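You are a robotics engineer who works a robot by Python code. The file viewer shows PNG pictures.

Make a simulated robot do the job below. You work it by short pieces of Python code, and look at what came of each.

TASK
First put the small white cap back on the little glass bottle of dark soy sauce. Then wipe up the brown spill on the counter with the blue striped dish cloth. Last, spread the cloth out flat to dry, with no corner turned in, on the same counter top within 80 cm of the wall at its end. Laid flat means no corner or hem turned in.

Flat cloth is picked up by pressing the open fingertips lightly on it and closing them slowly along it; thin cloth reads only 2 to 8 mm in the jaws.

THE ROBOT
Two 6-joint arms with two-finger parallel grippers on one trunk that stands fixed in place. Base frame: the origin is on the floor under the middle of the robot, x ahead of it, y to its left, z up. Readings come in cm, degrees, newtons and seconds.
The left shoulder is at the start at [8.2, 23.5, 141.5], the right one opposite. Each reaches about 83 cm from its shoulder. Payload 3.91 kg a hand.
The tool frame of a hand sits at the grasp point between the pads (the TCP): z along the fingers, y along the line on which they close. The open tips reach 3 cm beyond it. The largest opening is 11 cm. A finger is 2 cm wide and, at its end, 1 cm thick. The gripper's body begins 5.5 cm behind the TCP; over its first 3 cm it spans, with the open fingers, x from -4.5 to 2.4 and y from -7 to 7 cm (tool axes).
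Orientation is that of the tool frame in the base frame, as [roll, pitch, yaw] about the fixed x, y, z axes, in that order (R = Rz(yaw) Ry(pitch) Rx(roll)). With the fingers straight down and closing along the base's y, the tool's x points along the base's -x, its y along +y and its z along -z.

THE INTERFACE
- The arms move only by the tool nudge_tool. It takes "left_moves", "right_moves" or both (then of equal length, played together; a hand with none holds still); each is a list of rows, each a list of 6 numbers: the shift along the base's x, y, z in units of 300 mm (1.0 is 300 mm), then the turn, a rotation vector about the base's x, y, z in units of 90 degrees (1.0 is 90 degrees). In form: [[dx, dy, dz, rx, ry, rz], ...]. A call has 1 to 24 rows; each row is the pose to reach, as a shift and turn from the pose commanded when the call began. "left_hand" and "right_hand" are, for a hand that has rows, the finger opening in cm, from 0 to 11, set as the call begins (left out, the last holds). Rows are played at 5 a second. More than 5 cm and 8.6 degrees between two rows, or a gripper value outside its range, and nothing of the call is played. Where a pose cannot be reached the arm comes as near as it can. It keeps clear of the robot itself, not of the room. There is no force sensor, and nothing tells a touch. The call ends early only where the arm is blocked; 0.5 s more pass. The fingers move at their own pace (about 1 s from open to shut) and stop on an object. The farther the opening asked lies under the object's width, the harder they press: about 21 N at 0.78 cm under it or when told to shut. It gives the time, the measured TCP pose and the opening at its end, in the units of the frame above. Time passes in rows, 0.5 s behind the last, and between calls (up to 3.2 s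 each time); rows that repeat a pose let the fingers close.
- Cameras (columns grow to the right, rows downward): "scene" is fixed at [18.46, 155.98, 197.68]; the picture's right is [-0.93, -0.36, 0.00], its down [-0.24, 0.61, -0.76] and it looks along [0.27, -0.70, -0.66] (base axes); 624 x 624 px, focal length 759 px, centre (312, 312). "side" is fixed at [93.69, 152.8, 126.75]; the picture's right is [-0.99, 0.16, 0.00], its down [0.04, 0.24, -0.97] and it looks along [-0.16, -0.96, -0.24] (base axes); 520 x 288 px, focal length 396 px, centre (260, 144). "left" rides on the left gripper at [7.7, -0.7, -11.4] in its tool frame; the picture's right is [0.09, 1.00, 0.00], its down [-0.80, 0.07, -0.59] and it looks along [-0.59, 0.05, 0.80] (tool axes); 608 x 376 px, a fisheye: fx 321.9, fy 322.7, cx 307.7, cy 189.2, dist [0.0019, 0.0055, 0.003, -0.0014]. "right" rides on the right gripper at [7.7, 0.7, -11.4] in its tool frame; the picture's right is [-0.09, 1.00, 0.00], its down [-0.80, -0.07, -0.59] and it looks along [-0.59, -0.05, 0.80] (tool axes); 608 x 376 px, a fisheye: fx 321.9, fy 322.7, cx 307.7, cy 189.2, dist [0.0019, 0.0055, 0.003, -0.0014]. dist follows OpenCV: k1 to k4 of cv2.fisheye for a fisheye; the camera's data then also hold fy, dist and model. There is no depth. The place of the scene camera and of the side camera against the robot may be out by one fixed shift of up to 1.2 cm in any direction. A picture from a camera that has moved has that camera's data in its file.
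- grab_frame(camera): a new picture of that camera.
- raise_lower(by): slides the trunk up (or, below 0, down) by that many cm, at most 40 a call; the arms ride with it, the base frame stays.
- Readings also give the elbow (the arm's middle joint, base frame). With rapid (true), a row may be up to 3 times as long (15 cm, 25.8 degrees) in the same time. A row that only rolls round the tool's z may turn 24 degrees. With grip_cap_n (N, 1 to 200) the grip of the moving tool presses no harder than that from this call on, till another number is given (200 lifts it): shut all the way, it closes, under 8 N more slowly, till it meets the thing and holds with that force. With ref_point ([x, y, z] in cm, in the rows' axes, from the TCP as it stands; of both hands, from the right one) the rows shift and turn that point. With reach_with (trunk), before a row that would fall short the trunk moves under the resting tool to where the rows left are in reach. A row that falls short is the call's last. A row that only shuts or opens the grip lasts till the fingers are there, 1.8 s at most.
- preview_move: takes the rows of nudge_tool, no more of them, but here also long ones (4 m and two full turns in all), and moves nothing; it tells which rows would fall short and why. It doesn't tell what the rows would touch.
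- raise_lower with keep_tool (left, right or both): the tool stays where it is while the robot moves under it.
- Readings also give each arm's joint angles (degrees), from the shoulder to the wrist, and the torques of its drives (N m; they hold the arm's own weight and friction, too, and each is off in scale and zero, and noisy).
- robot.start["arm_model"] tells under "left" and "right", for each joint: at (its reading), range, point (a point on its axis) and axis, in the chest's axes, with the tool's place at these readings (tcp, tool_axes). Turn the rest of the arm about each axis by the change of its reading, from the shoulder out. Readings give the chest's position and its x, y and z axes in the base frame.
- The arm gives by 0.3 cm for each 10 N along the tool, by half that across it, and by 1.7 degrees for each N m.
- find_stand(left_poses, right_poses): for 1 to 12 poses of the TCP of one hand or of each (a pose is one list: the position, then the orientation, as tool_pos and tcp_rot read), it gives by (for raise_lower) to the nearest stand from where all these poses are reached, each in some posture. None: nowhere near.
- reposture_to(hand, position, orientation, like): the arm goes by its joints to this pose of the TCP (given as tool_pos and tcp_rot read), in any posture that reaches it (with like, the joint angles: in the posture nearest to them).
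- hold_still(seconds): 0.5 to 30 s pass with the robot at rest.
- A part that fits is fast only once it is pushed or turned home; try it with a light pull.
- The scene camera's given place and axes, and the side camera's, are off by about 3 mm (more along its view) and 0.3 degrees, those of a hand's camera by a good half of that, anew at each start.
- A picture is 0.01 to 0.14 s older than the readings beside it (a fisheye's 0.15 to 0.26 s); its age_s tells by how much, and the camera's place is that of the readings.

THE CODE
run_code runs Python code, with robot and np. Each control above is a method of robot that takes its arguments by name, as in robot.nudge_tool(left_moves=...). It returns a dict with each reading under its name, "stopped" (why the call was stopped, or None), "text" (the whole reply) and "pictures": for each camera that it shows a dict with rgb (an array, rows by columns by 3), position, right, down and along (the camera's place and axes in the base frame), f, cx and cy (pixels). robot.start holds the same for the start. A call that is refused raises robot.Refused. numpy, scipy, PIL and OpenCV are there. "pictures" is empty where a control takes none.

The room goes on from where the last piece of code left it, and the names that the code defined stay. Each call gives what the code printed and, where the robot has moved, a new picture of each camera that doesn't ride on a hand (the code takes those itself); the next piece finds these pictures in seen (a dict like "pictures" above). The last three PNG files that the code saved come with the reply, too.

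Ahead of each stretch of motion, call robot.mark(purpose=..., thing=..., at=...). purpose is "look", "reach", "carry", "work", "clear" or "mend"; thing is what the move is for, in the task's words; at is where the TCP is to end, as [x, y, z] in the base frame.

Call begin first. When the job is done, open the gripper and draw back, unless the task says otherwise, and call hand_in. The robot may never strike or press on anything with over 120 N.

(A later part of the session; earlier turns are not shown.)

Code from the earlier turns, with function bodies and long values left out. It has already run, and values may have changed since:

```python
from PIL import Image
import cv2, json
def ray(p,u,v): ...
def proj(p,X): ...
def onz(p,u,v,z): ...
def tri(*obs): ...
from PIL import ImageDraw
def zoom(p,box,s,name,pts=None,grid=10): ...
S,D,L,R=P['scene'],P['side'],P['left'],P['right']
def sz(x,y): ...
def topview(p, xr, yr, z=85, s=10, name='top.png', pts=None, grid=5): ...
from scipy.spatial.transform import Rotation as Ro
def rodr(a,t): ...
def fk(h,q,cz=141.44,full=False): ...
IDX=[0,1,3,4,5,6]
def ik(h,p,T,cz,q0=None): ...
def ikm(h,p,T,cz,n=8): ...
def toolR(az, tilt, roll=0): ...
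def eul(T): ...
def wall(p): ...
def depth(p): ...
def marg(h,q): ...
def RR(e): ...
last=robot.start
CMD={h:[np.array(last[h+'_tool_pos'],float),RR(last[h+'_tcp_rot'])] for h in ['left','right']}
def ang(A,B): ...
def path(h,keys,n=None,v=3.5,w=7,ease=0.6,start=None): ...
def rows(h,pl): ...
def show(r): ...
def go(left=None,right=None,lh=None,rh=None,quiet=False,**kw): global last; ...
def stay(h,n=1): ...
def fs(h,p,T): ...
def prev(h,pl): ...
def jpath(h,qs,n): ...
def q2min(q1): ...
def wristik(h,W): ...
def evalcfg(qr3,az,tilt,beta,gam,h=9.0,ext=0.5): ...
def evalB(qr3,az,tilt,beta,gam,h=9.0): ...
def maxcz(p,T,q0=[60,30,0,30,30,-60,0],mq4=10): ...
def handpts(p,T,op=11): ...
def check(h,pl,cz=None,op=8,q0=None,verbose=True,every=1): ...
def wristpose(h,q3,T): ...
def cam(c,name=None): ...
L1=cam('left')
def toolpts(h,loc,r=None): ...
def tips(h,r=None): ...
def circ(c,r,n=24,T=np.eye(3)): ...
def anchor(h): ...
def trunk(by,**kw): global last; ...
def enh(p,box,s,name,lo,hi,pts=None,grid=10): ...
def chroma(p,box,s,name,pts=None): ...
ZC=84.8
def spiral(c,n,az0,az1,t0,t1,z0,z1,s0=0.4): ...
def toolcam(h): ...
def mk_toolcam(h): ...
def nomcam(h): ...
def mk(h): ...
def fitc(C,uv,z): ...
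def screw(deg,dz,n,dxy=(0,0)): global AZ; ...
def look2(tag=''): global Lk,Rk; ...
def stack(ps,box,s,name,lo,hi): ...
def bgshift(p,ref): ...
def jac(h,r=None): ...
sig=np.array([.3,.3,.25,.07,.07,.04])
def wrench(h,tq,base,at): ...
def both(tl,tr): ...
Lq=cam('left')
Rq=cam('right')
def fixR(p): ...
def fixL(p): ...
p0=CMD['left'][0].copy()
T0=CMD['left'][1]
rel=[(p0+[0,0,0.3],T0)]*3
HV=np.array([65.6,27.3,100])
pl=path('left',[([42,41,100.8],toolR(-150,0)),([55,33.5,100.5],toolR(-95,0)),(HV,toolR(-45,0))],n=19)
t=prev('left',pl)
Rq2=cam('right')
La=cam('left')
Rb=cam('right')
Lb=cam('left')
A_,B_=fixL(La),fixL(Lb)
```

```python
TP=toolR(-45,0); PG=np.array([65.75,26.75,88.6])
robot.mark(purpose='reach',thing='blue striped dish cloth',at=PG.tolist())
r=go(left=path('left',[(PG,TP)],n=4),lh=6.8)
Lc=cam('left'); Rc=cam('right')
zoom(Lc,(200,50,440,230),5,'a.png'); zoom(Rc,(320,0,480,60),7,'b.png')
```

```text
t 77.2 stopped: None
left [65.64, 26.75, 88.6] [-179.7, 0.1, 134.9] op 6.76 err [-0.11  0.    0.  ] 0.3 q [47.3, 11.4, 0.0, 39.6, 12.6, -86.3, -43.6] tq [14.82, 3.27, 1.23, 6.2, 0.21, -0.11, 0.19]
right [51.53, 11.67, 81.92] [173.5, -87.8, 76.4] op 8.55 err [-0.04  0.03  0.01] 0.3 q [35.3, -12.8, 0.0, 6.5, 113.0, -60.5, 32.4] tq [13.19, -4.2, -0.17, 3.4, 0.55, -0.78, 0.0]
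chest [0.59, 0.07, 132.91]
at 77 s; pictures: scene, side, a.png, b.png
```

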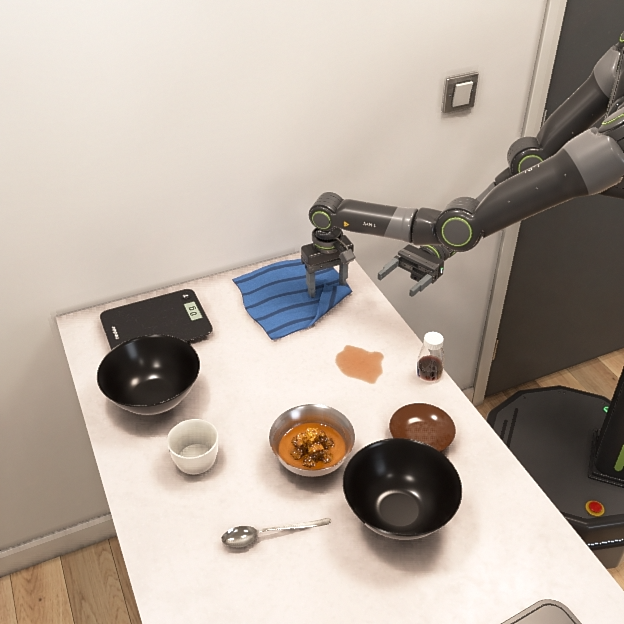

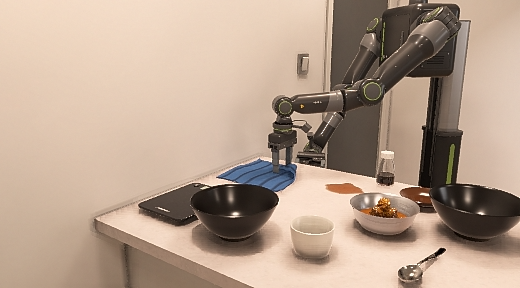

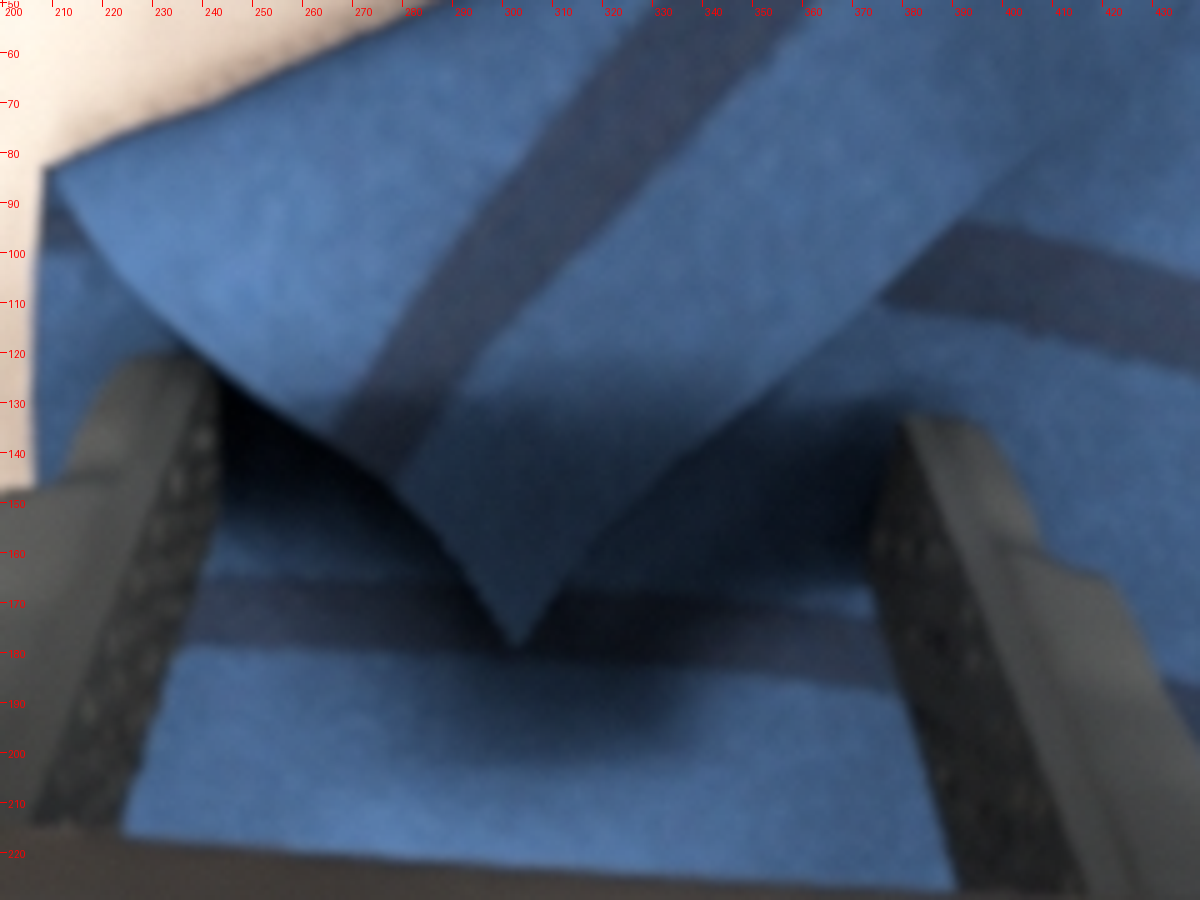

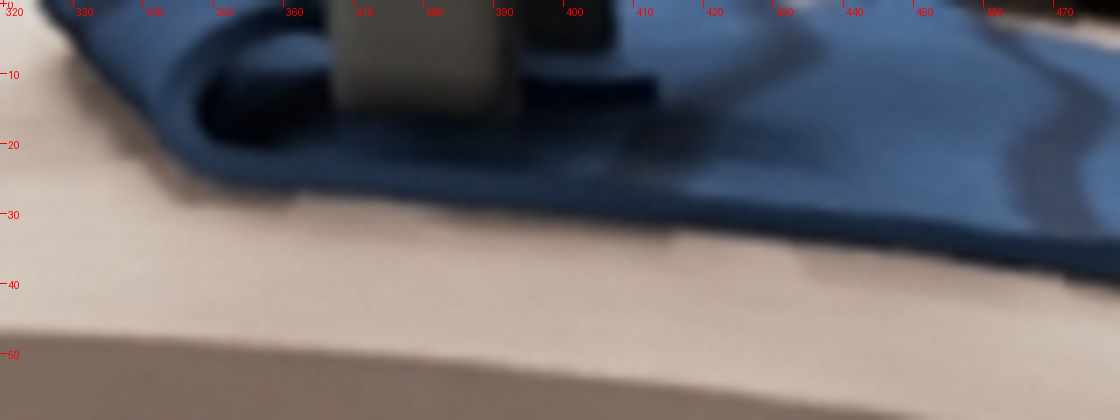

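```python
g=PG+[0,0,-0.15]
r=go(left=[(g,TP)]*5,lh=0,grip_cap_n=12)
Ld=cam('left')
robot.mark(purpose='work',thing='blue striped dish cloth',at=[54.5,30,92])
r=go(left=path('left',[(g+[-1.0,0.3,2.2],TP)],n=4))
Le=cam('left'); Re=cam('right')
zoom(Ld,(200,50,440,230),4,'a.png'); zoom(Le,(150,0,500,230),3,'b.png'); zoom(Re,(300,0,500,60),6,'c.png')
```

```text
t 78.7 stopped: None
left [65.69, 26.73, 88.43] [-179.9, 0.3, 135.0] op 3.83 err [-0.06 -0.02 -0.02] 0.3 q [47.3, 11.3, 0.0, 39.4, 12.6, -85.9, -43.6] tq [14.78, 3.77, 1.47, 5.45, 0.36, 0.06, 0.07]
right [51.5, 11.66, 81.94] [173.4, -87.8, 76.7] op 8.55 err [-0.07  0.02  0.03] 0.3 q [35.3, -12.8, 0.0, 6.5, 113.0, -60.5, 32.4] tq [13.38, -3.65, 0.12, 3.59, 0.58, -0.76, 0.01]
chest [0.55, 0.06, 132.91]
t 80.1 stopped: None
left [64.74, 26.97, 90.61] [-179.6, 0.0, 135.0] op 0.55 err [-0.01 -0.08 -0.04] 0.4 q [44.6, 11.9, 0.0, 48.8, 12.8, -92.9, -42.6] tq [14.33, 3.97, 1.66, 6.58, 0.32, -0.08, 0.24]
right [51.52, 11.66, 81.92] [173.7, -87.8, 76.3] op 8.55 err [-0.05  0.02  0.01] 0.3 q [35.3, -12.8, 0.0, 6.5, 113.0, -60.5, 32.4] tq [13.79, -3.91, -0.03, 3.43, 0.56, -0.79, -0.02]
chest [0.57, 0.07, 132.91]
at 80 s; pictures: scene, side, a.png, b.png, c.png
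```

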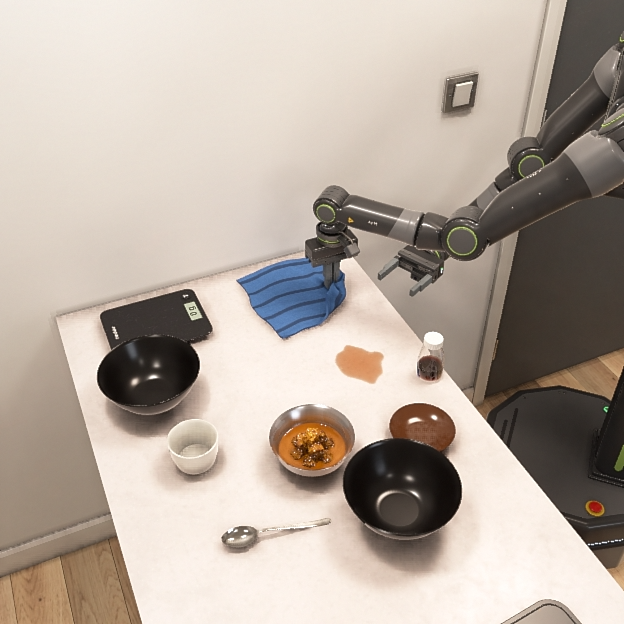

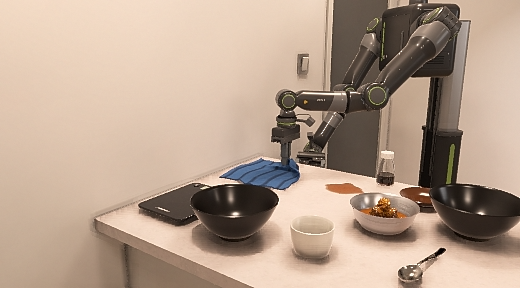

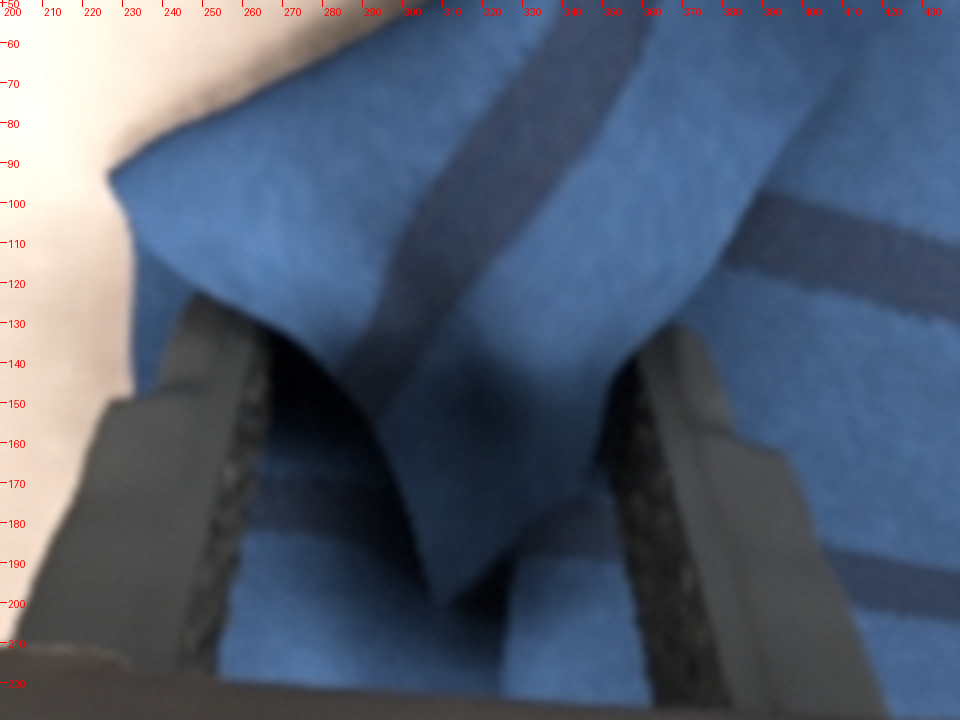

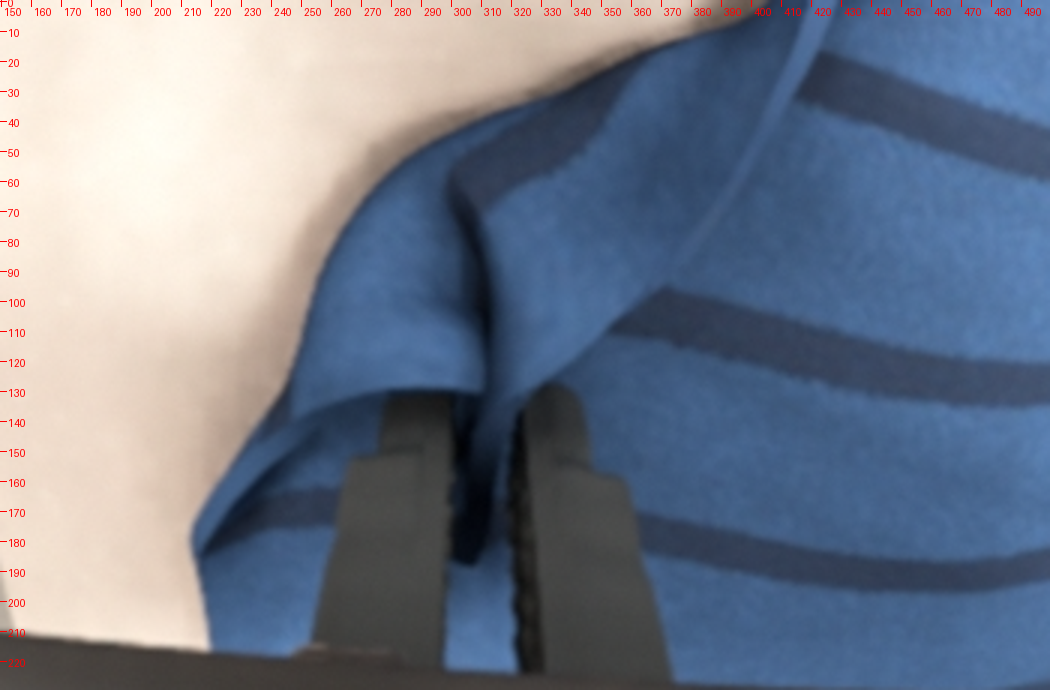

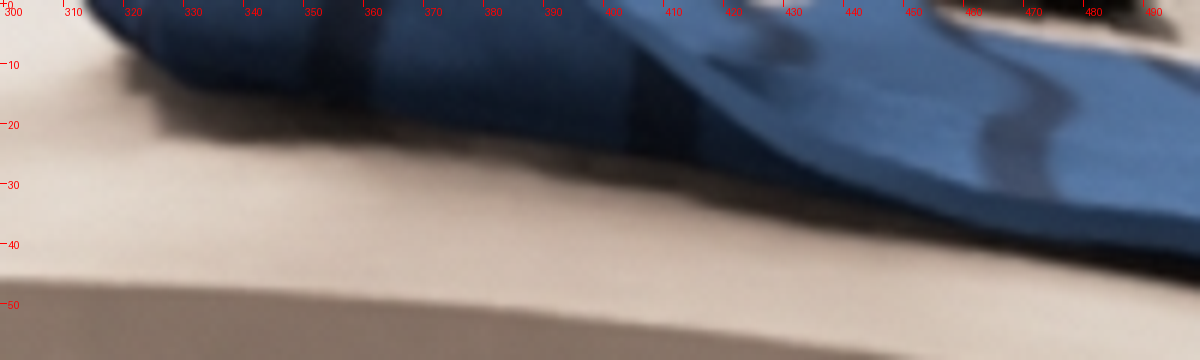

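```python
Sq=cam('scene'); Dq=cam('side'); Le=cam('left')
zoom(Sq,(225,240,375,350),8,'a.png'); zoom(Dq,(210,140,320,200),10,'b.png'); zoom(Le,(100,0,608,260),2,'c.png',grid=50)
```

```text
at 80 s; pictures: a.png, b.png, c.png
```

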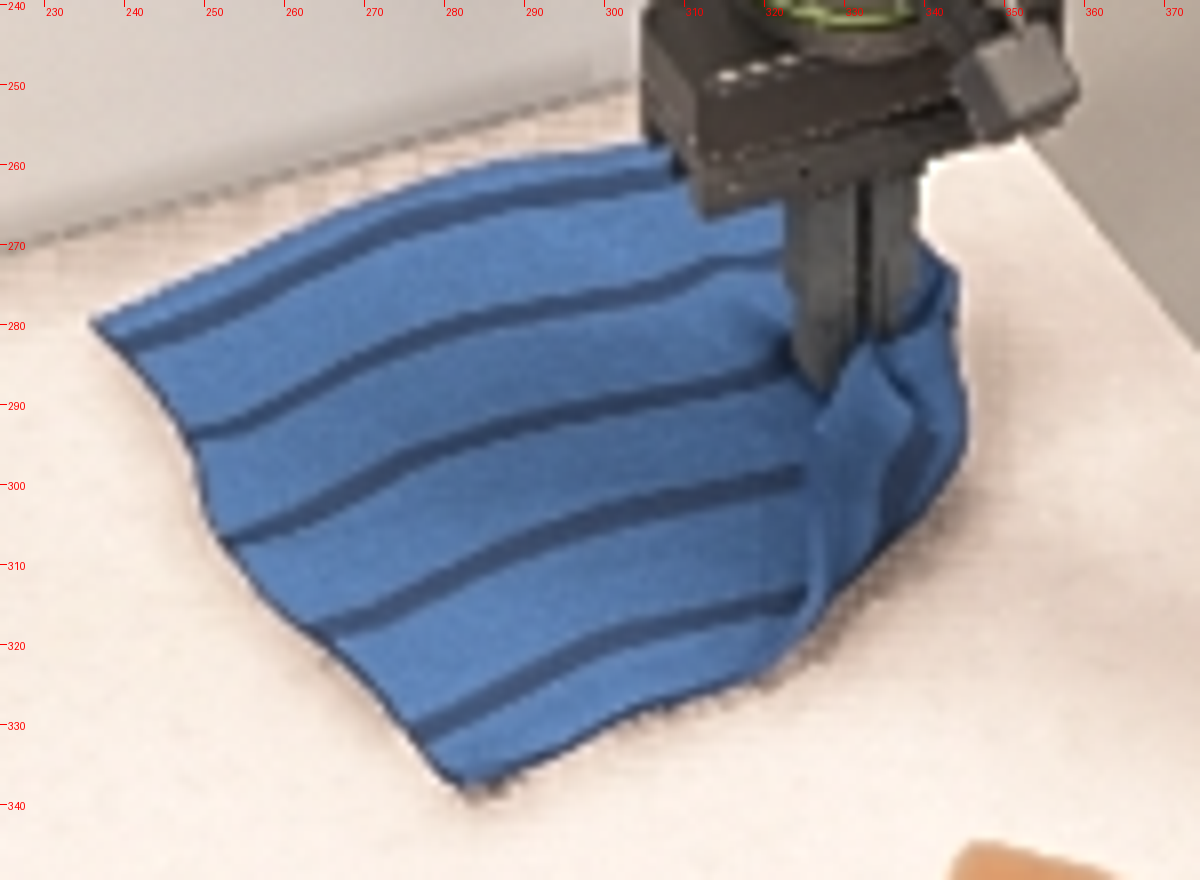

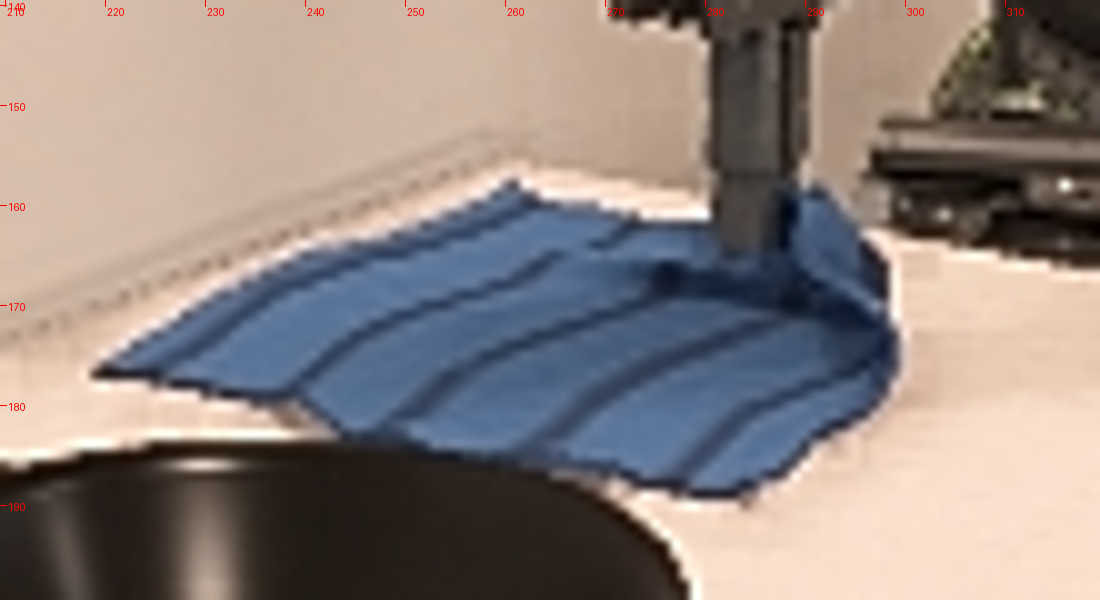

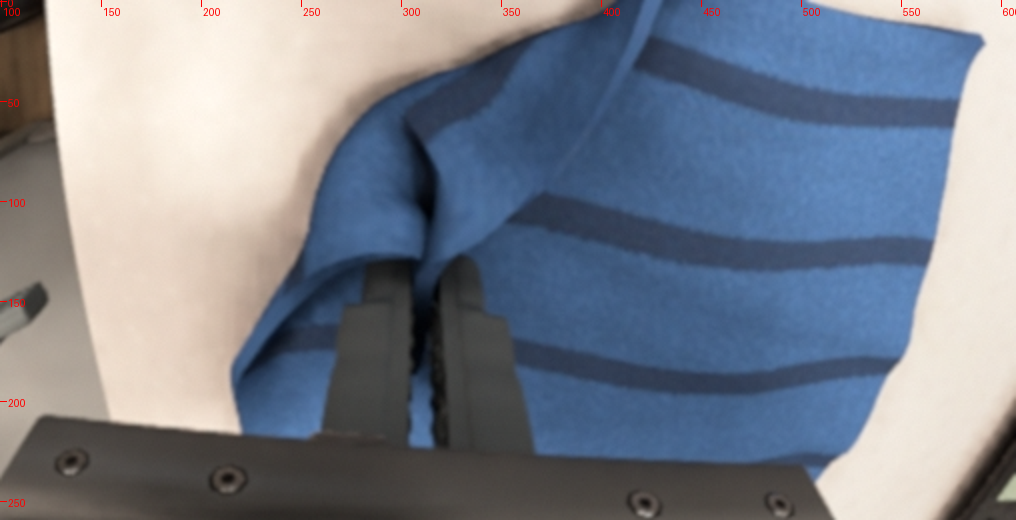

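```python
def tipp(tip,T): return (np.array(tip,float)-3*T[:,2],T)
def lean(deg,T=None,ax=(0.15,0.99,0)):
    ax=np.array(ax)/np.linalg.norm(ax); return Ro.from_rotvec(-np.radians(deg)*ax).as_matrix()@(TP if T is None else T)
pl=path('left',[tipp([62.5,28,90.3],lean(14)),tipp([59,29.8,91],lean(32)),tipp([55.3,31.5,89.6],lean(47))],n=13)
check('left',pl,op=1,every=3); t=prev('left',pl); print(t)
print('camera',pl[-1][0]+pl[-1][1]@[7.7,-.7,-11.4],'wrist',pl[-1][0]-19*pl[-1][1][:,2])
if t.startswith('every'):
    robot.mark(purpose='work',thing='blue striped dish cloth',at=pl[-1][0].round(1).tolist())
    r=go(left=pl,grip_cap_n=200)
def look3(sb=(215,235,445,400),db=(200,130,400,210)):
    global Sq,Dq,Lq
    Sq=cam('scene'); Dq=cam('side'); Lq=cam('left')
    zoom(Sq,sb,5,'a.png',grid=20); zoom(Dq,db,6,'b.png',grid=20); zoom(Lq,(0,0,608,260),2,'c.png',grid=50)
look3()
```

```text
0 [64.5 27.1 90.9] [ 43.  12.   0.  52.  13. -94. -42.] e0.00 m21 q2m 29.5 wall hand 13.6 wrist 18.3 depth 18.2 zmin 87.9 elb [ 35.  28. 109.] step 0.4 1.1
3 [62.1 28.  93.1] [ 32.  14.   0.  75.  15. -94. -40.] e0.00 m21 q2m 28.3 wall hand 16.9 wrist 23.7 depth 16.4 zmin 89.8 elb [ 30.  30. 105.] step 1.2 4.4
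6 [59.  29.3 93.5] [ 21.  16.   0.  91.  18. -86. -39.] e0.00 m29 q2m 27.2 wall hand 21.0 wrist 30.1 depth 14.4 zmin 90.1 elb [ 23.  33. 102.] step 1.2 4.4
9 [55.6 30.8 93. ] [  8.  19.   0. 102.  21. -70. -39.] e0.00 m42 q2m 30.7 wall hand 24.5 wrist 36.6 depth 12.2 zmin 89.6 elb [ 16.  35. 100.] step 1.4 4.4
12 [53.1 31.8 91.6] [  1.  20.   0. 104.  24. -57. -41.] e0.00 m40 q2m 31.7 wall hand 26.6 wrist 40.6 depth 10.7 zmin 88.4 elb [ 11.  36. 100.] step 0.4 1.1
every row is in reach
camera [41.03 37.71 94.58] wrist [ 39.39  33.91 104.6 ]
t 83.8 stopped: None
left [52.93, 31.79, 91.7] [147.7, 35.8, 124.0] op 0.39 err [-0.2  -0.04  0.05] 0.4 q [0.6, 20.1, 0.0, 103.2, 24.3, -56.1, -41.4] tq [5.11, 4.34, 1.5, 6.81, 0.15, 0.84, 0.19]
right [51.49, 11.74, 82.08] [173.2, -87.9, 76.7] op 8.55 err [-0.08  0.1   0.17] 0.3 q [35.4, -12.7, 0.0, 6.5, 113.0, -60.6, 32.6] tq [13.21, -4.24, 0.19, 3.5, 0.59, -0.72, -0.03]
chest [0.41, 0.26, 133.04]
at 84 s; pictures: scene, side, a.png, b.png, c.png
```

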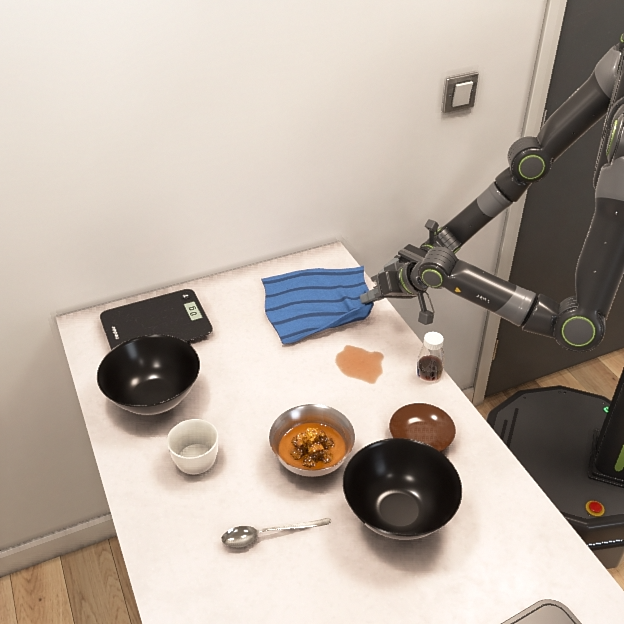

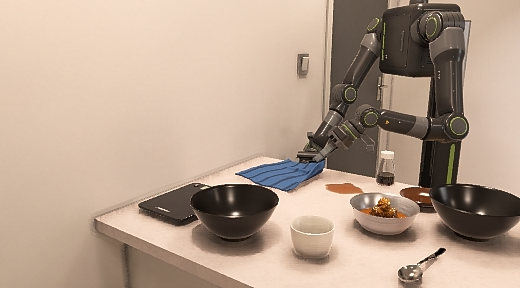

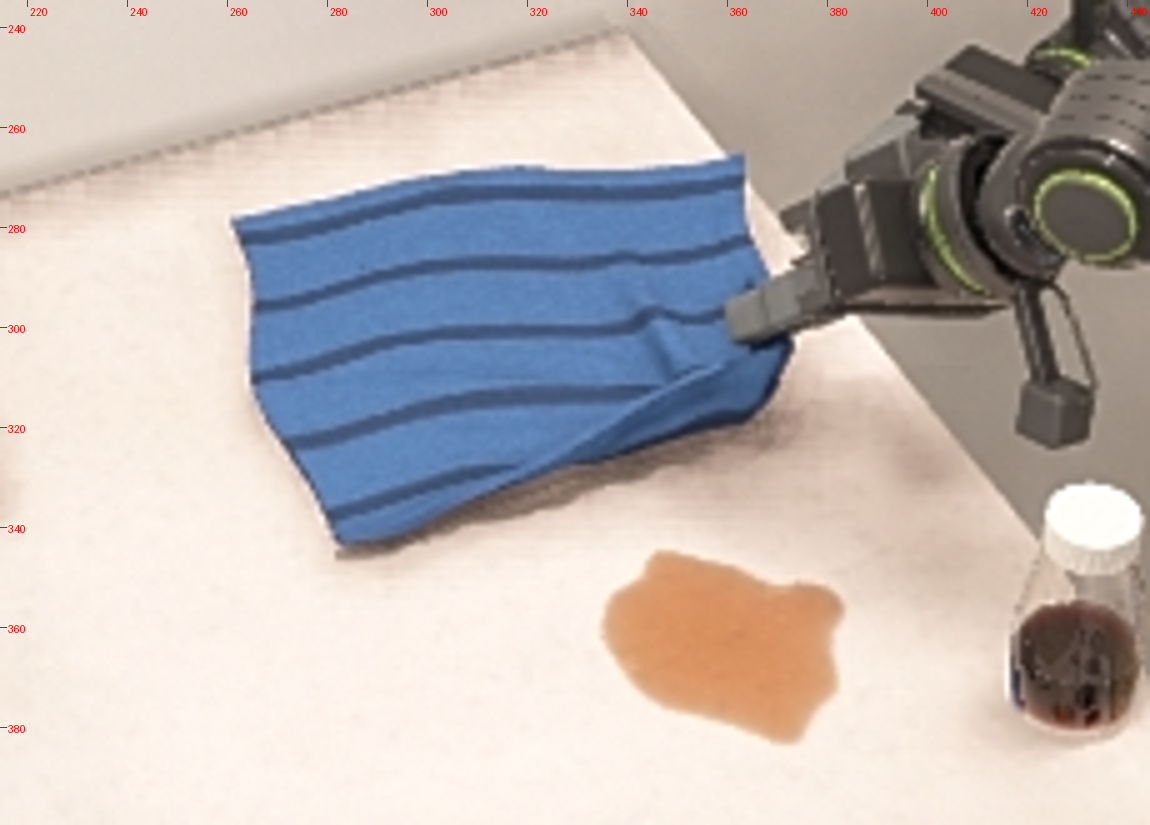

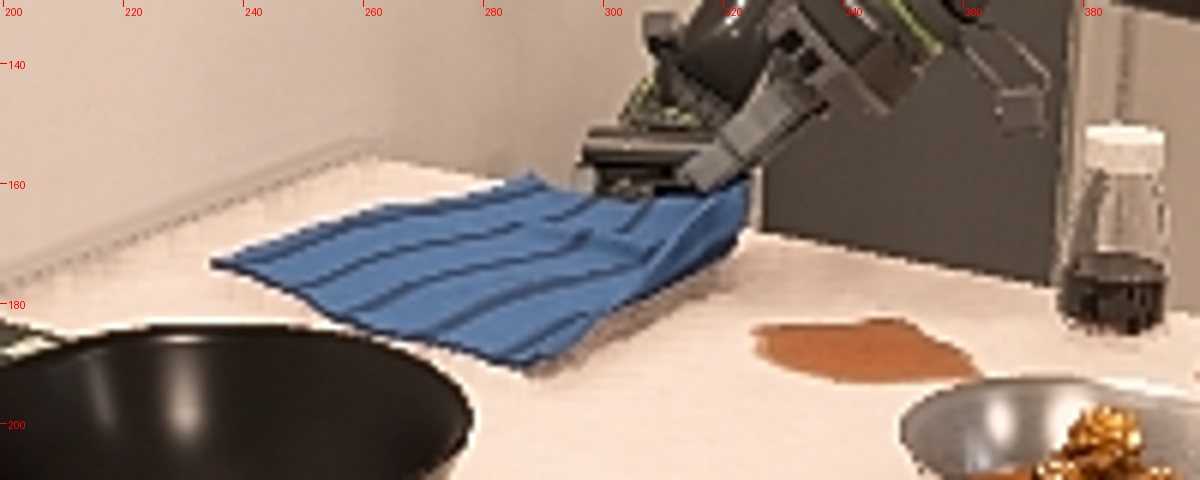

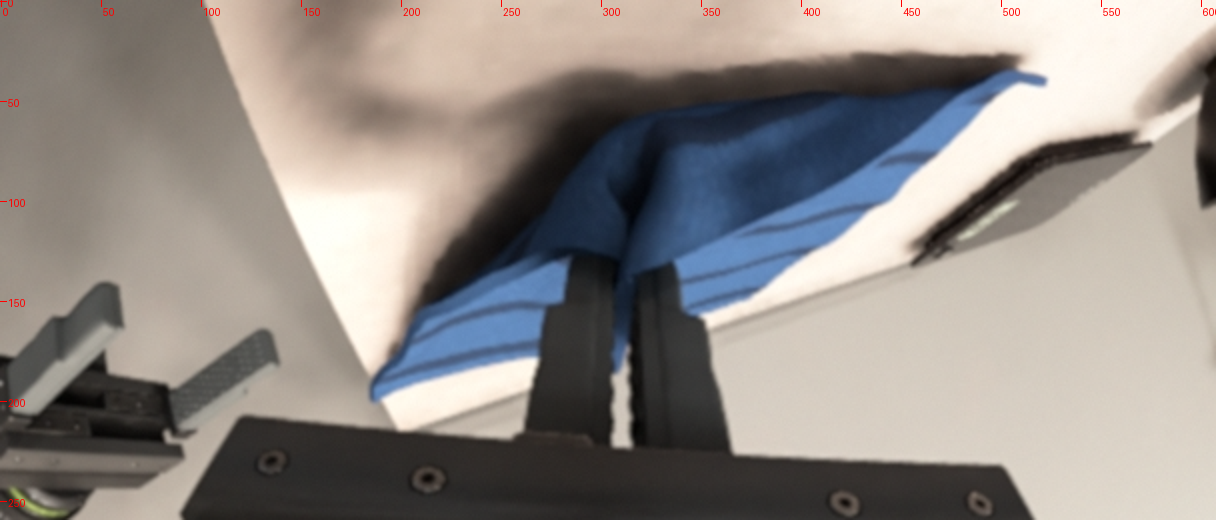

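```python
robot.mark(purpose='clear',thing='blue striped dish cloth',at=[51.5,32,95])
p0,T0=CMD['left']; p0=p0.copy()
pl=[(p0,T0)]*3+path('left',[(p0+[-1.8,0.3,3.5],lean(40))],n=4)
r=go(left=pl,lh=8)
look3()
```

```text
t 86.7 stopped: None
left [51.3, 32.09, 95.07] [153.6, 31.1, 127.6] op 8.0 err [-0.03 -0.04 -0.08] 0.1 q [2.1, 23.5, 0.0, 111.0, 24.7, -71.1, -35.6] tq [5.53, 3.91, 1.74, 5.72, 0.22, 0.75, 0.12]
right [51.48, 11.74, 82.08] [173.7, -87.8, 76.3] op 8.55 err [-0.09  0.1   0.17] 0.3 q [35.4, -12.7, 0.0, 6.5, 113.0, -60.6, 32.6] tq [13.33, -3.66, 0.05, 3.35, 0.55, -0.72, 0.0]
chest [0.41, 0.24, 133.04]
at 87 s; pictures: scene, side, a.png, b.png, c.png
```

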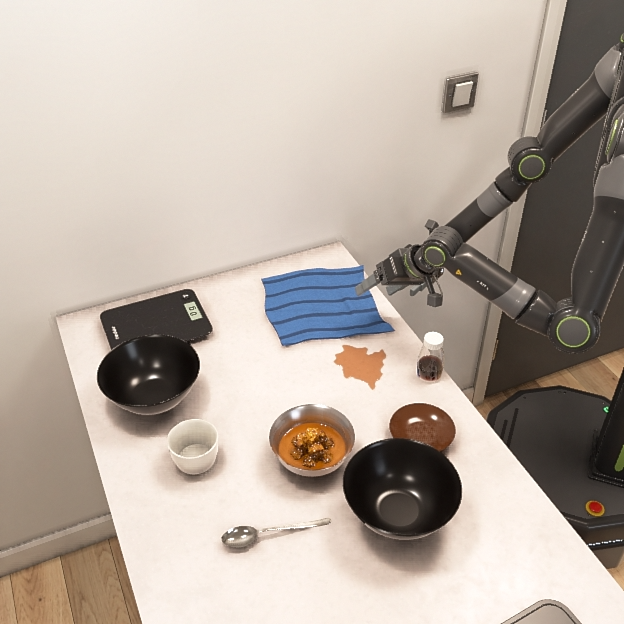

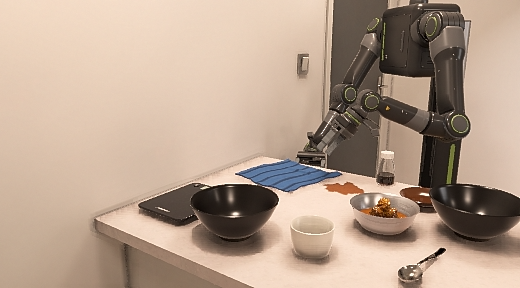

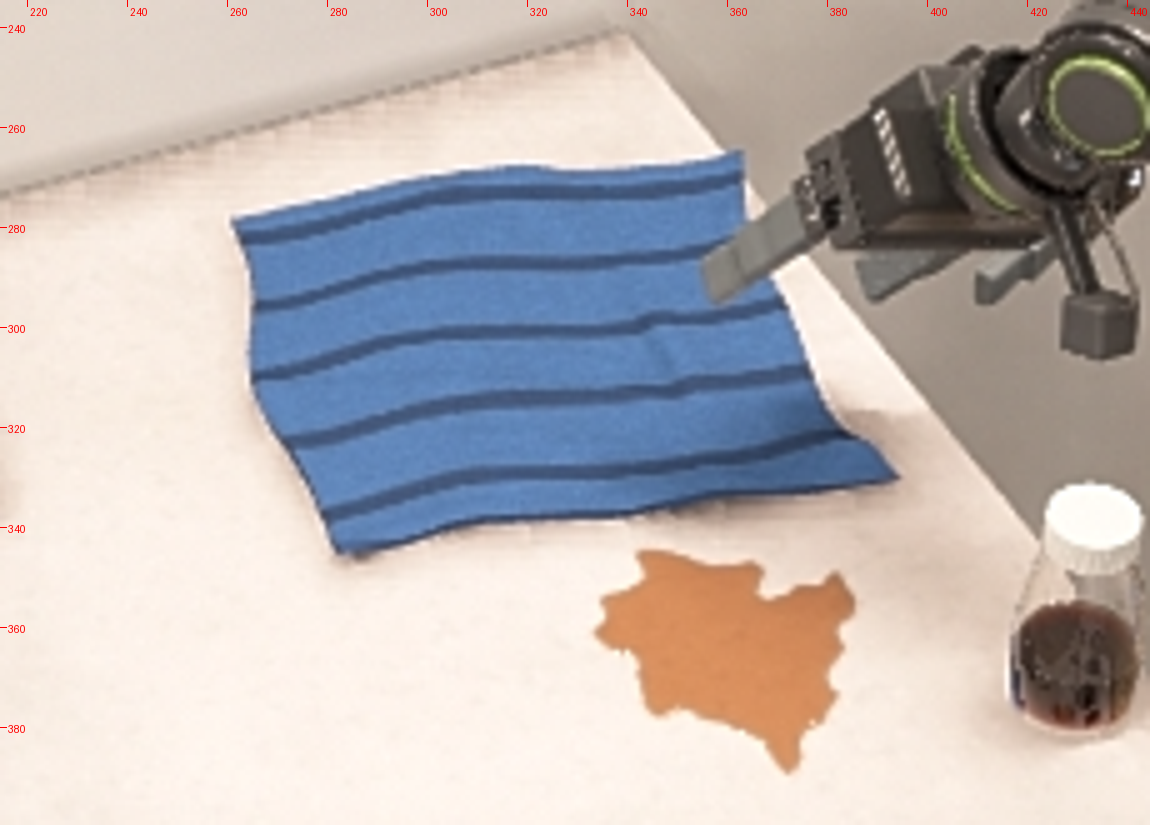

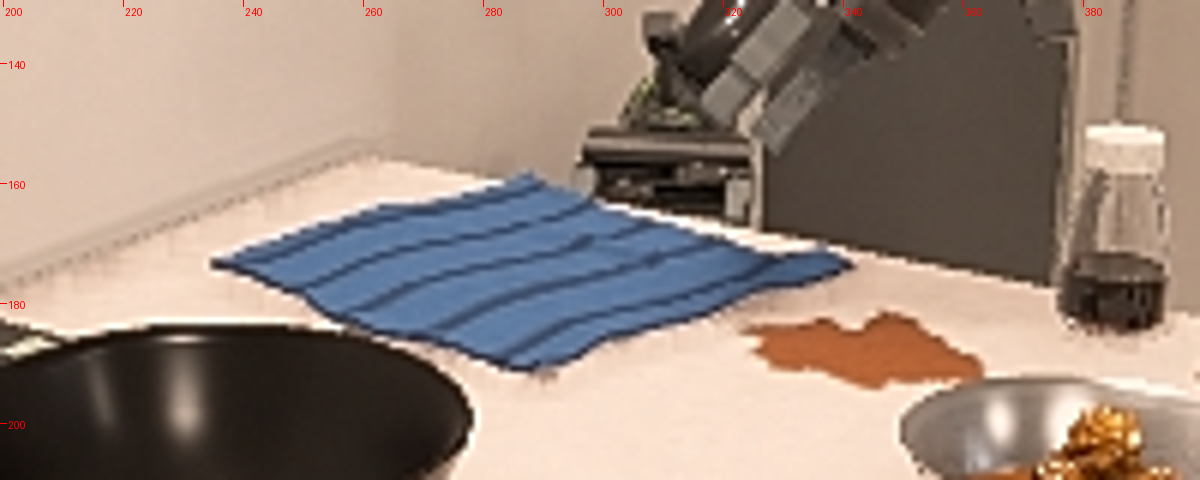

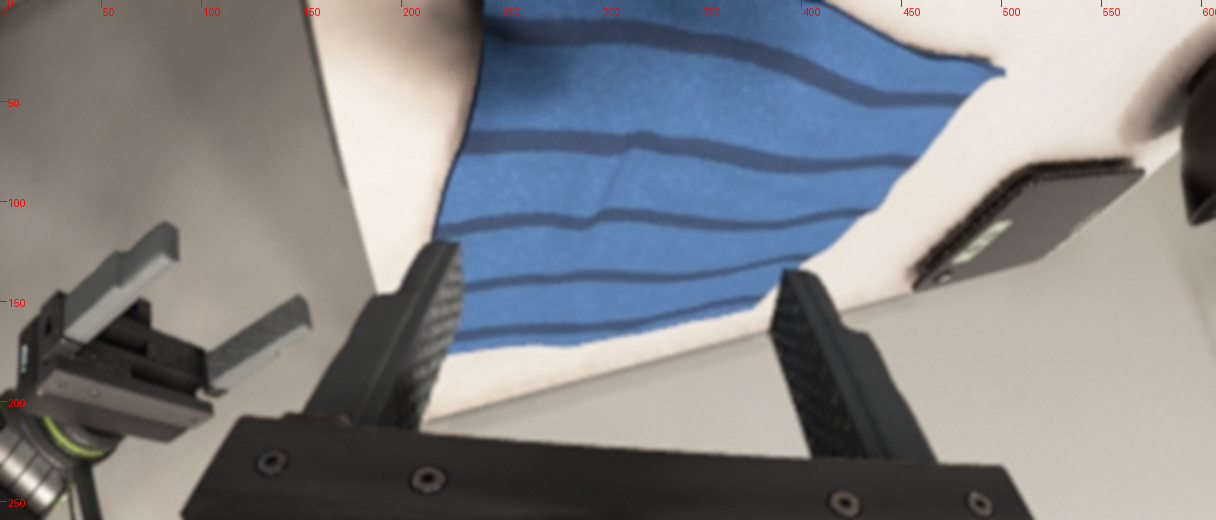

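```python
ea=np.array([-1,1,0])/2**.5; eb=np.array([1,1,0])/2**.5; O=np.array([69.3,6.4,0])
def W(a,b,z=0): return O+np.multiply.outer(a,ea)+np.multiply.outer(b,eb)+np.multiply.outer(z,np.array([0,0,1.]))
def AB(p): p=np.asarray(p,float); return np.stack([(p-O)@ea,(p-O)@eb],-1)
def fixS(p):
    q=dict(p); q['position']=p['position']+np.array([0.6,0.0,-0.15]); return q
def abview(p,ar=(-2,70),br=(-5,48),z=ZC,s=16,name='a.png',pts=None,grid=5):
    As=np.arange(ar[1],ar[0],-1/s); Bs=np.arange(br[1],br[0],-1/s)
    Bm,Am=np.meshgrid(Bs,As,indexing='ij')
    uv=proj(p,W(Am,Bm,np.full_like(Am,z))).astype(np.float32)
    im=cv2.remap(p['rgb'],uv[...,0],uv[...,1],cv2.INTER_CUBIC)
    I=Image.fromarray(im); d=ImageDraw.Draw(I)
    for b in range(int(np.ceil(br[0]/grid)*grid),int(br[1])+1,grid):
        r_=(br[1]-b)*s; d.text((2,r_-5),str(b),fill='red')
        for a in range(int(np.ceil(ar[0]/grid)*grid),int(ar[1])+1,grid):
            c=(ar[1]-a)*s; d.line([c-2,r_,c+2,r_],fill='red'); d.line([c,r_-2,c,r_+2],fill='red')
    for a in range(int(np.ceil(ar[0]/grid)*grid),int(ar[1])+1,grid): d.text(((ar[1]-a)*s-5,2),str(a),fill='red')
    if pts is not None:
        for q in pts:
            c=(ar[1]-q[0])*s; r_=(br[1]-q[1])*s; d.ellipse([c-3,r_-3,c+3,r_+3],fill=(0,255,0))
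    if name: I.save(name)
    return im
Sq=fixS(cam('scene'))
abview(Sq,z=85.0,pts=[AB([36.6,44,0])])
abview(fixL(L),z=ZC,name='b.png');
print('bowl',tri((fixS(S),312,440),(fixL(L),478,155)),tri((fixS(S),422,428),(fixL(L1),502,67)))
```

```text
bowl (array([51.46, 72.83, 89.18]), [0.0, 0.0]) (array([33.78, 60.59, 86.61]), [0.08, 0.08])
at 87 s; pictures: a.png, b.png
```

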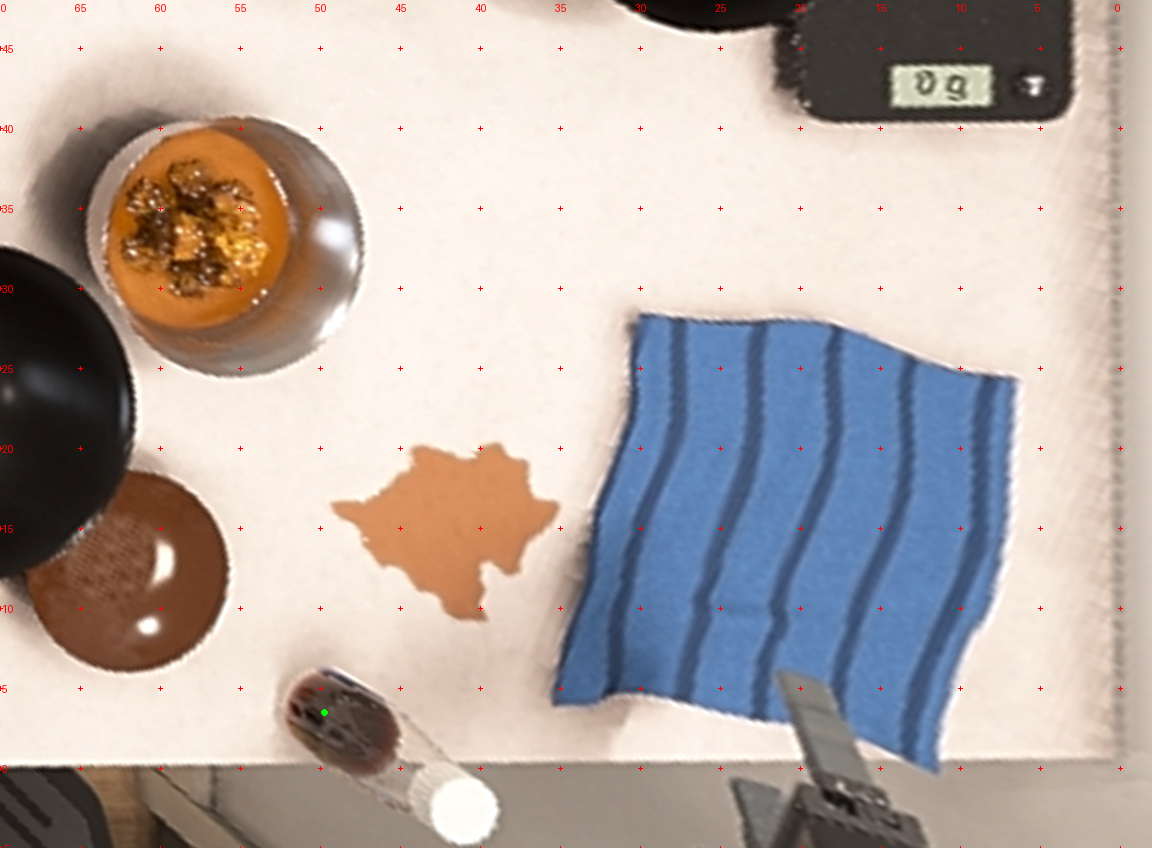

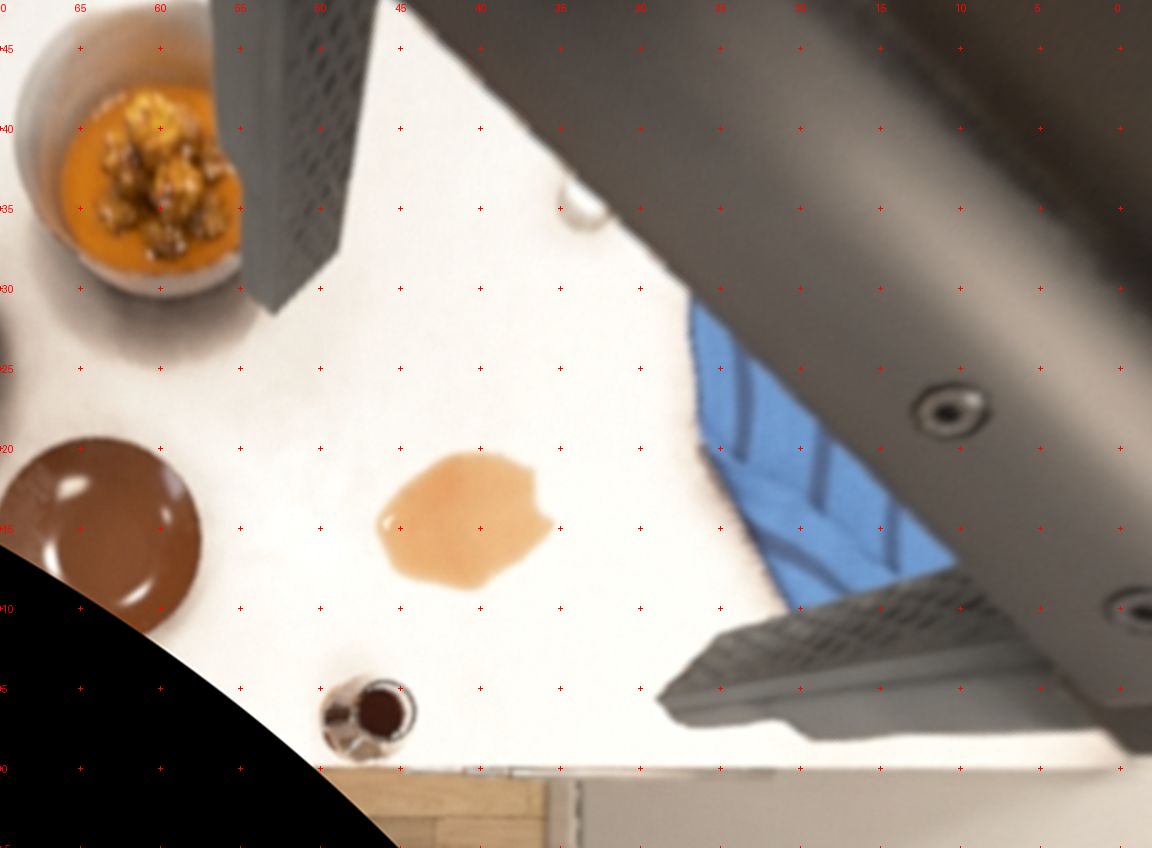

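```python
def force(h='left',base=None):
    J,_=jac(h); dt=(np.array(last[h+'_joint torques'])-np.array(base))[IDX]
    return np.linalg.lstsq(J[:3].T/sig[:,None],dt/sig,rcond=None)[0].round(1)
P1=W(28.5,15.5,88.05); print(P1)
pl=path('left',[(P1+[-2.5,-1.5,4],lean(12)),(P1+[0,0,0.9],TP)],n=10)
check('left',pl,op=9,every=3); t=prev('left',pl); print(t)
robot.mark(purpose='reach',thing='blue striped dish cloth',at=P1.round(1).tolist())
r=go(left=pl,lh=9); b0=r['left_joint torques']
r=go(left=[(P1+[0,0,0.4],TP),(P1,TP)]); print(force(base=b0))
Lq=cam('left'); Rq=cam('right')
zoom(Lq,(0,0,608,260),2,'a.png',grid=50); zoom(Rq,(150,0,608,80),3,'b.png',grid=50)
```

```text
[60.11 37.51 88.05]
0 [51.6 32.3 95.1] [  3.  24.   0. 111.  25. -73. -35.] e0.00 m33 q2m 35.6 wall hand 27.9 wrist 40.4 depth 12.1 zmin 90.2 elb [ 13.  38. 101.] step 0.4 1.3
3 [54.7 34.2 94. ] [ 14.  25.   0.  98.  27. -86. -38.] e0.00 m29 q2m 36.4 wall hand 27.5 wrist 36.5 depth 15.5 zmin 89.6 elb [ 19.  38. 102.] step 1.5 5.2
6 [58.1 36.3 91.6] [ 26.  24.   0.  77.  25. -94. -43.] e0.00 m21 q2m 36.5 wall hand 25.3 wrist 31.6 depth 19.7 zmin 88.0 elb [ 26.  37. 105.] step 1.6 5.2
9 [60.1 37.5 89. ] [ 35.  22.   0.  57.  21. -94. -48.] e0.00 m21 q2m 37.7 wall hand 24.0 wrist 28.5 depth 22.5 zmin 86.0 elb [ 31.  35. 108.] step 0.5 1.3
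every row is in reach
t 89.1 stopped: None
left [60.05, 37.36, 88.77] [-179.6, 0.3, 134.9] op 9.04 err [-0.06 -0.15 -0.18] 0.5 q [35.2, 22.4, 0.0, 57.1, 21.3, -93.4, -48.8] tq [12.78, 5.85, 1.3, 6.35, 0.25, 0.08, 0.14]
right [51.57, 11.68, 81.94] [173.5, -87.8, 76.4] op 8.55 err [0.   0.04 0.03] 0.3 q [35.3, -12.7, 0.0, 6.5, 113.0, -60.6, 32.5] tq [12.99, -3.99, -0.04, 3.62, 0.57, -0.77, 0.01]
chest [0.63, 0.2, 133.07]
t 89.7 stopped: None
left [59.99, 37.57, 88.32] [179.9, 0.2, 134.9] op 9.04 err [-0.12  0.06  0.27] 0.2 q [35.3, 22.2, 0.0, 55.7, 21.0, -91.9, -49.1] tq [10.48, 3.54, 1.63, 3.68, 0.51, -0.05, 0.12]
right [51.48, 11.74, 82.21] [172.5, -87.9, 77.5] op 8.55 err [-0.09  0.1   0.3 ] 0.3 q [35.3, -12.7, 0.0, 6.5, 113.0, -60.6, 32.5] tq [13.35, -3.0, -0.06, 3.25, 0.58, -0.69, 0.09]
chest [0.41, 0.19, 133.04]
[-0.3 -1.5 -6.3]
at 90 s; pictures: scene, side, a.png, b.png
```

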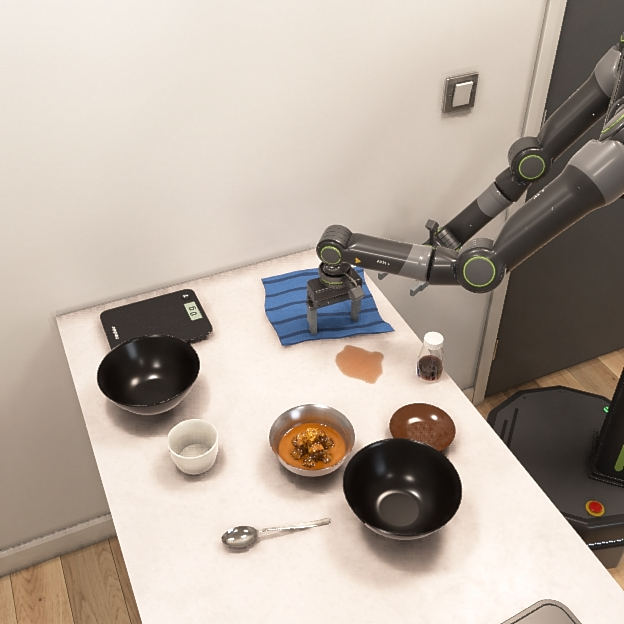

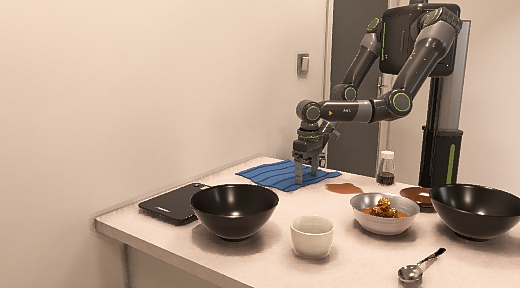

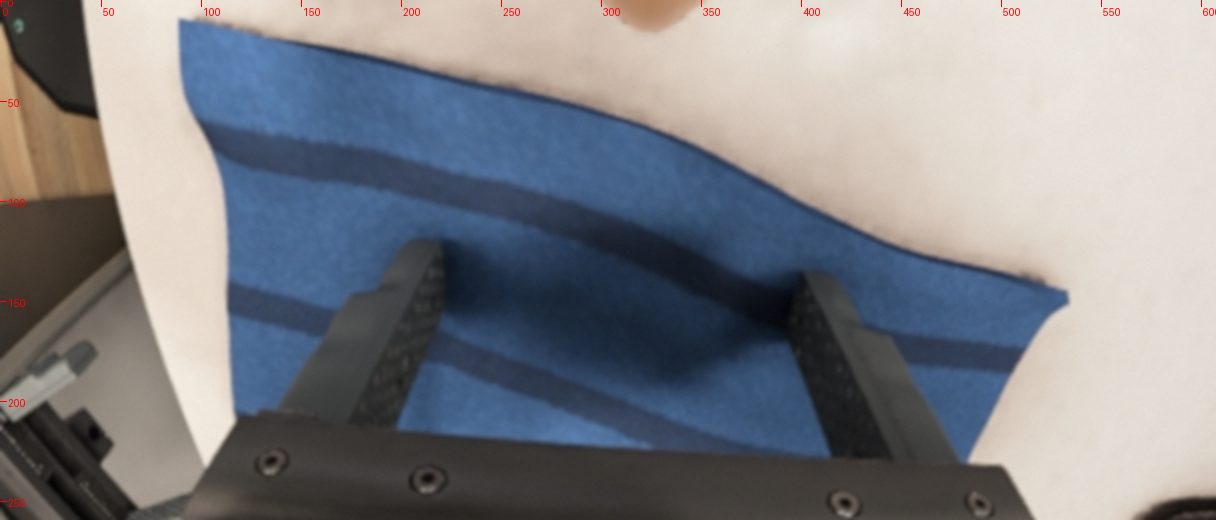

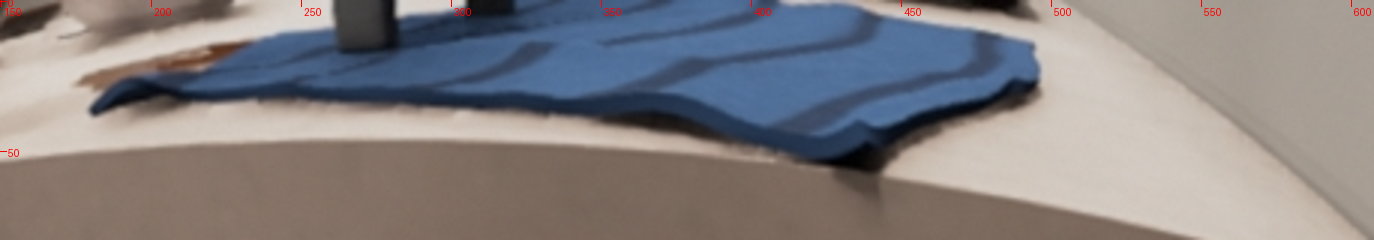

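```python
ZP=88.08
robot.mark(purpose='work',thing='brown spill',at=W(48,19.5,ZP).round(1).tolist())
pl=path('left',[(W(32,18,ZP),TP),(W(38.5,19.5,ZP),TP)],n=12)
r=go(left=pl)
def lookab():
    global Sq,Lq,Rq
    Sq=fixS(cam('scene')); Lq=fixL(cam('left')); Rq=cam('right')
    abview(Sq,z=85.0,pts=[AB([36.6,44,0])],name='a.png')
    zoom(Lq,(0,0,608,260),2,'b.png',grid=50); zoom(Rq,(50,0,508,80),3,'c.png',grid=50)
lookab()
```

```text
t 92.5 stopped: None
left [55.86, 47.39, 88.44] [-179.9, 0.5, 134.9] op 9.04 err [-0.   -0.02  0.36] 0.5 q [29.9, 33.0, 0.0, 56.4, 30.7, -89.9, -55.6] tq [7.62, 6.98, 1.39, 2.68, -0.22, -0.29, 0.11]
right [51.53, 11.73, 82.18] [173.5, -87.8, 76.6] op 8.55 err [-0.04  0.09  0.27] 0.3 q [35.2, -12.7, 0.0, 6.8, 112.8, -60.5, 32.7] tq [13.54, -3.55, -0.08, 3.42, 0.61, -0.72, -0.01]
chest [0.45, 0.2, 133.02]
at 93 s; pictures: scene, side, a.png, b.png, c.png
```

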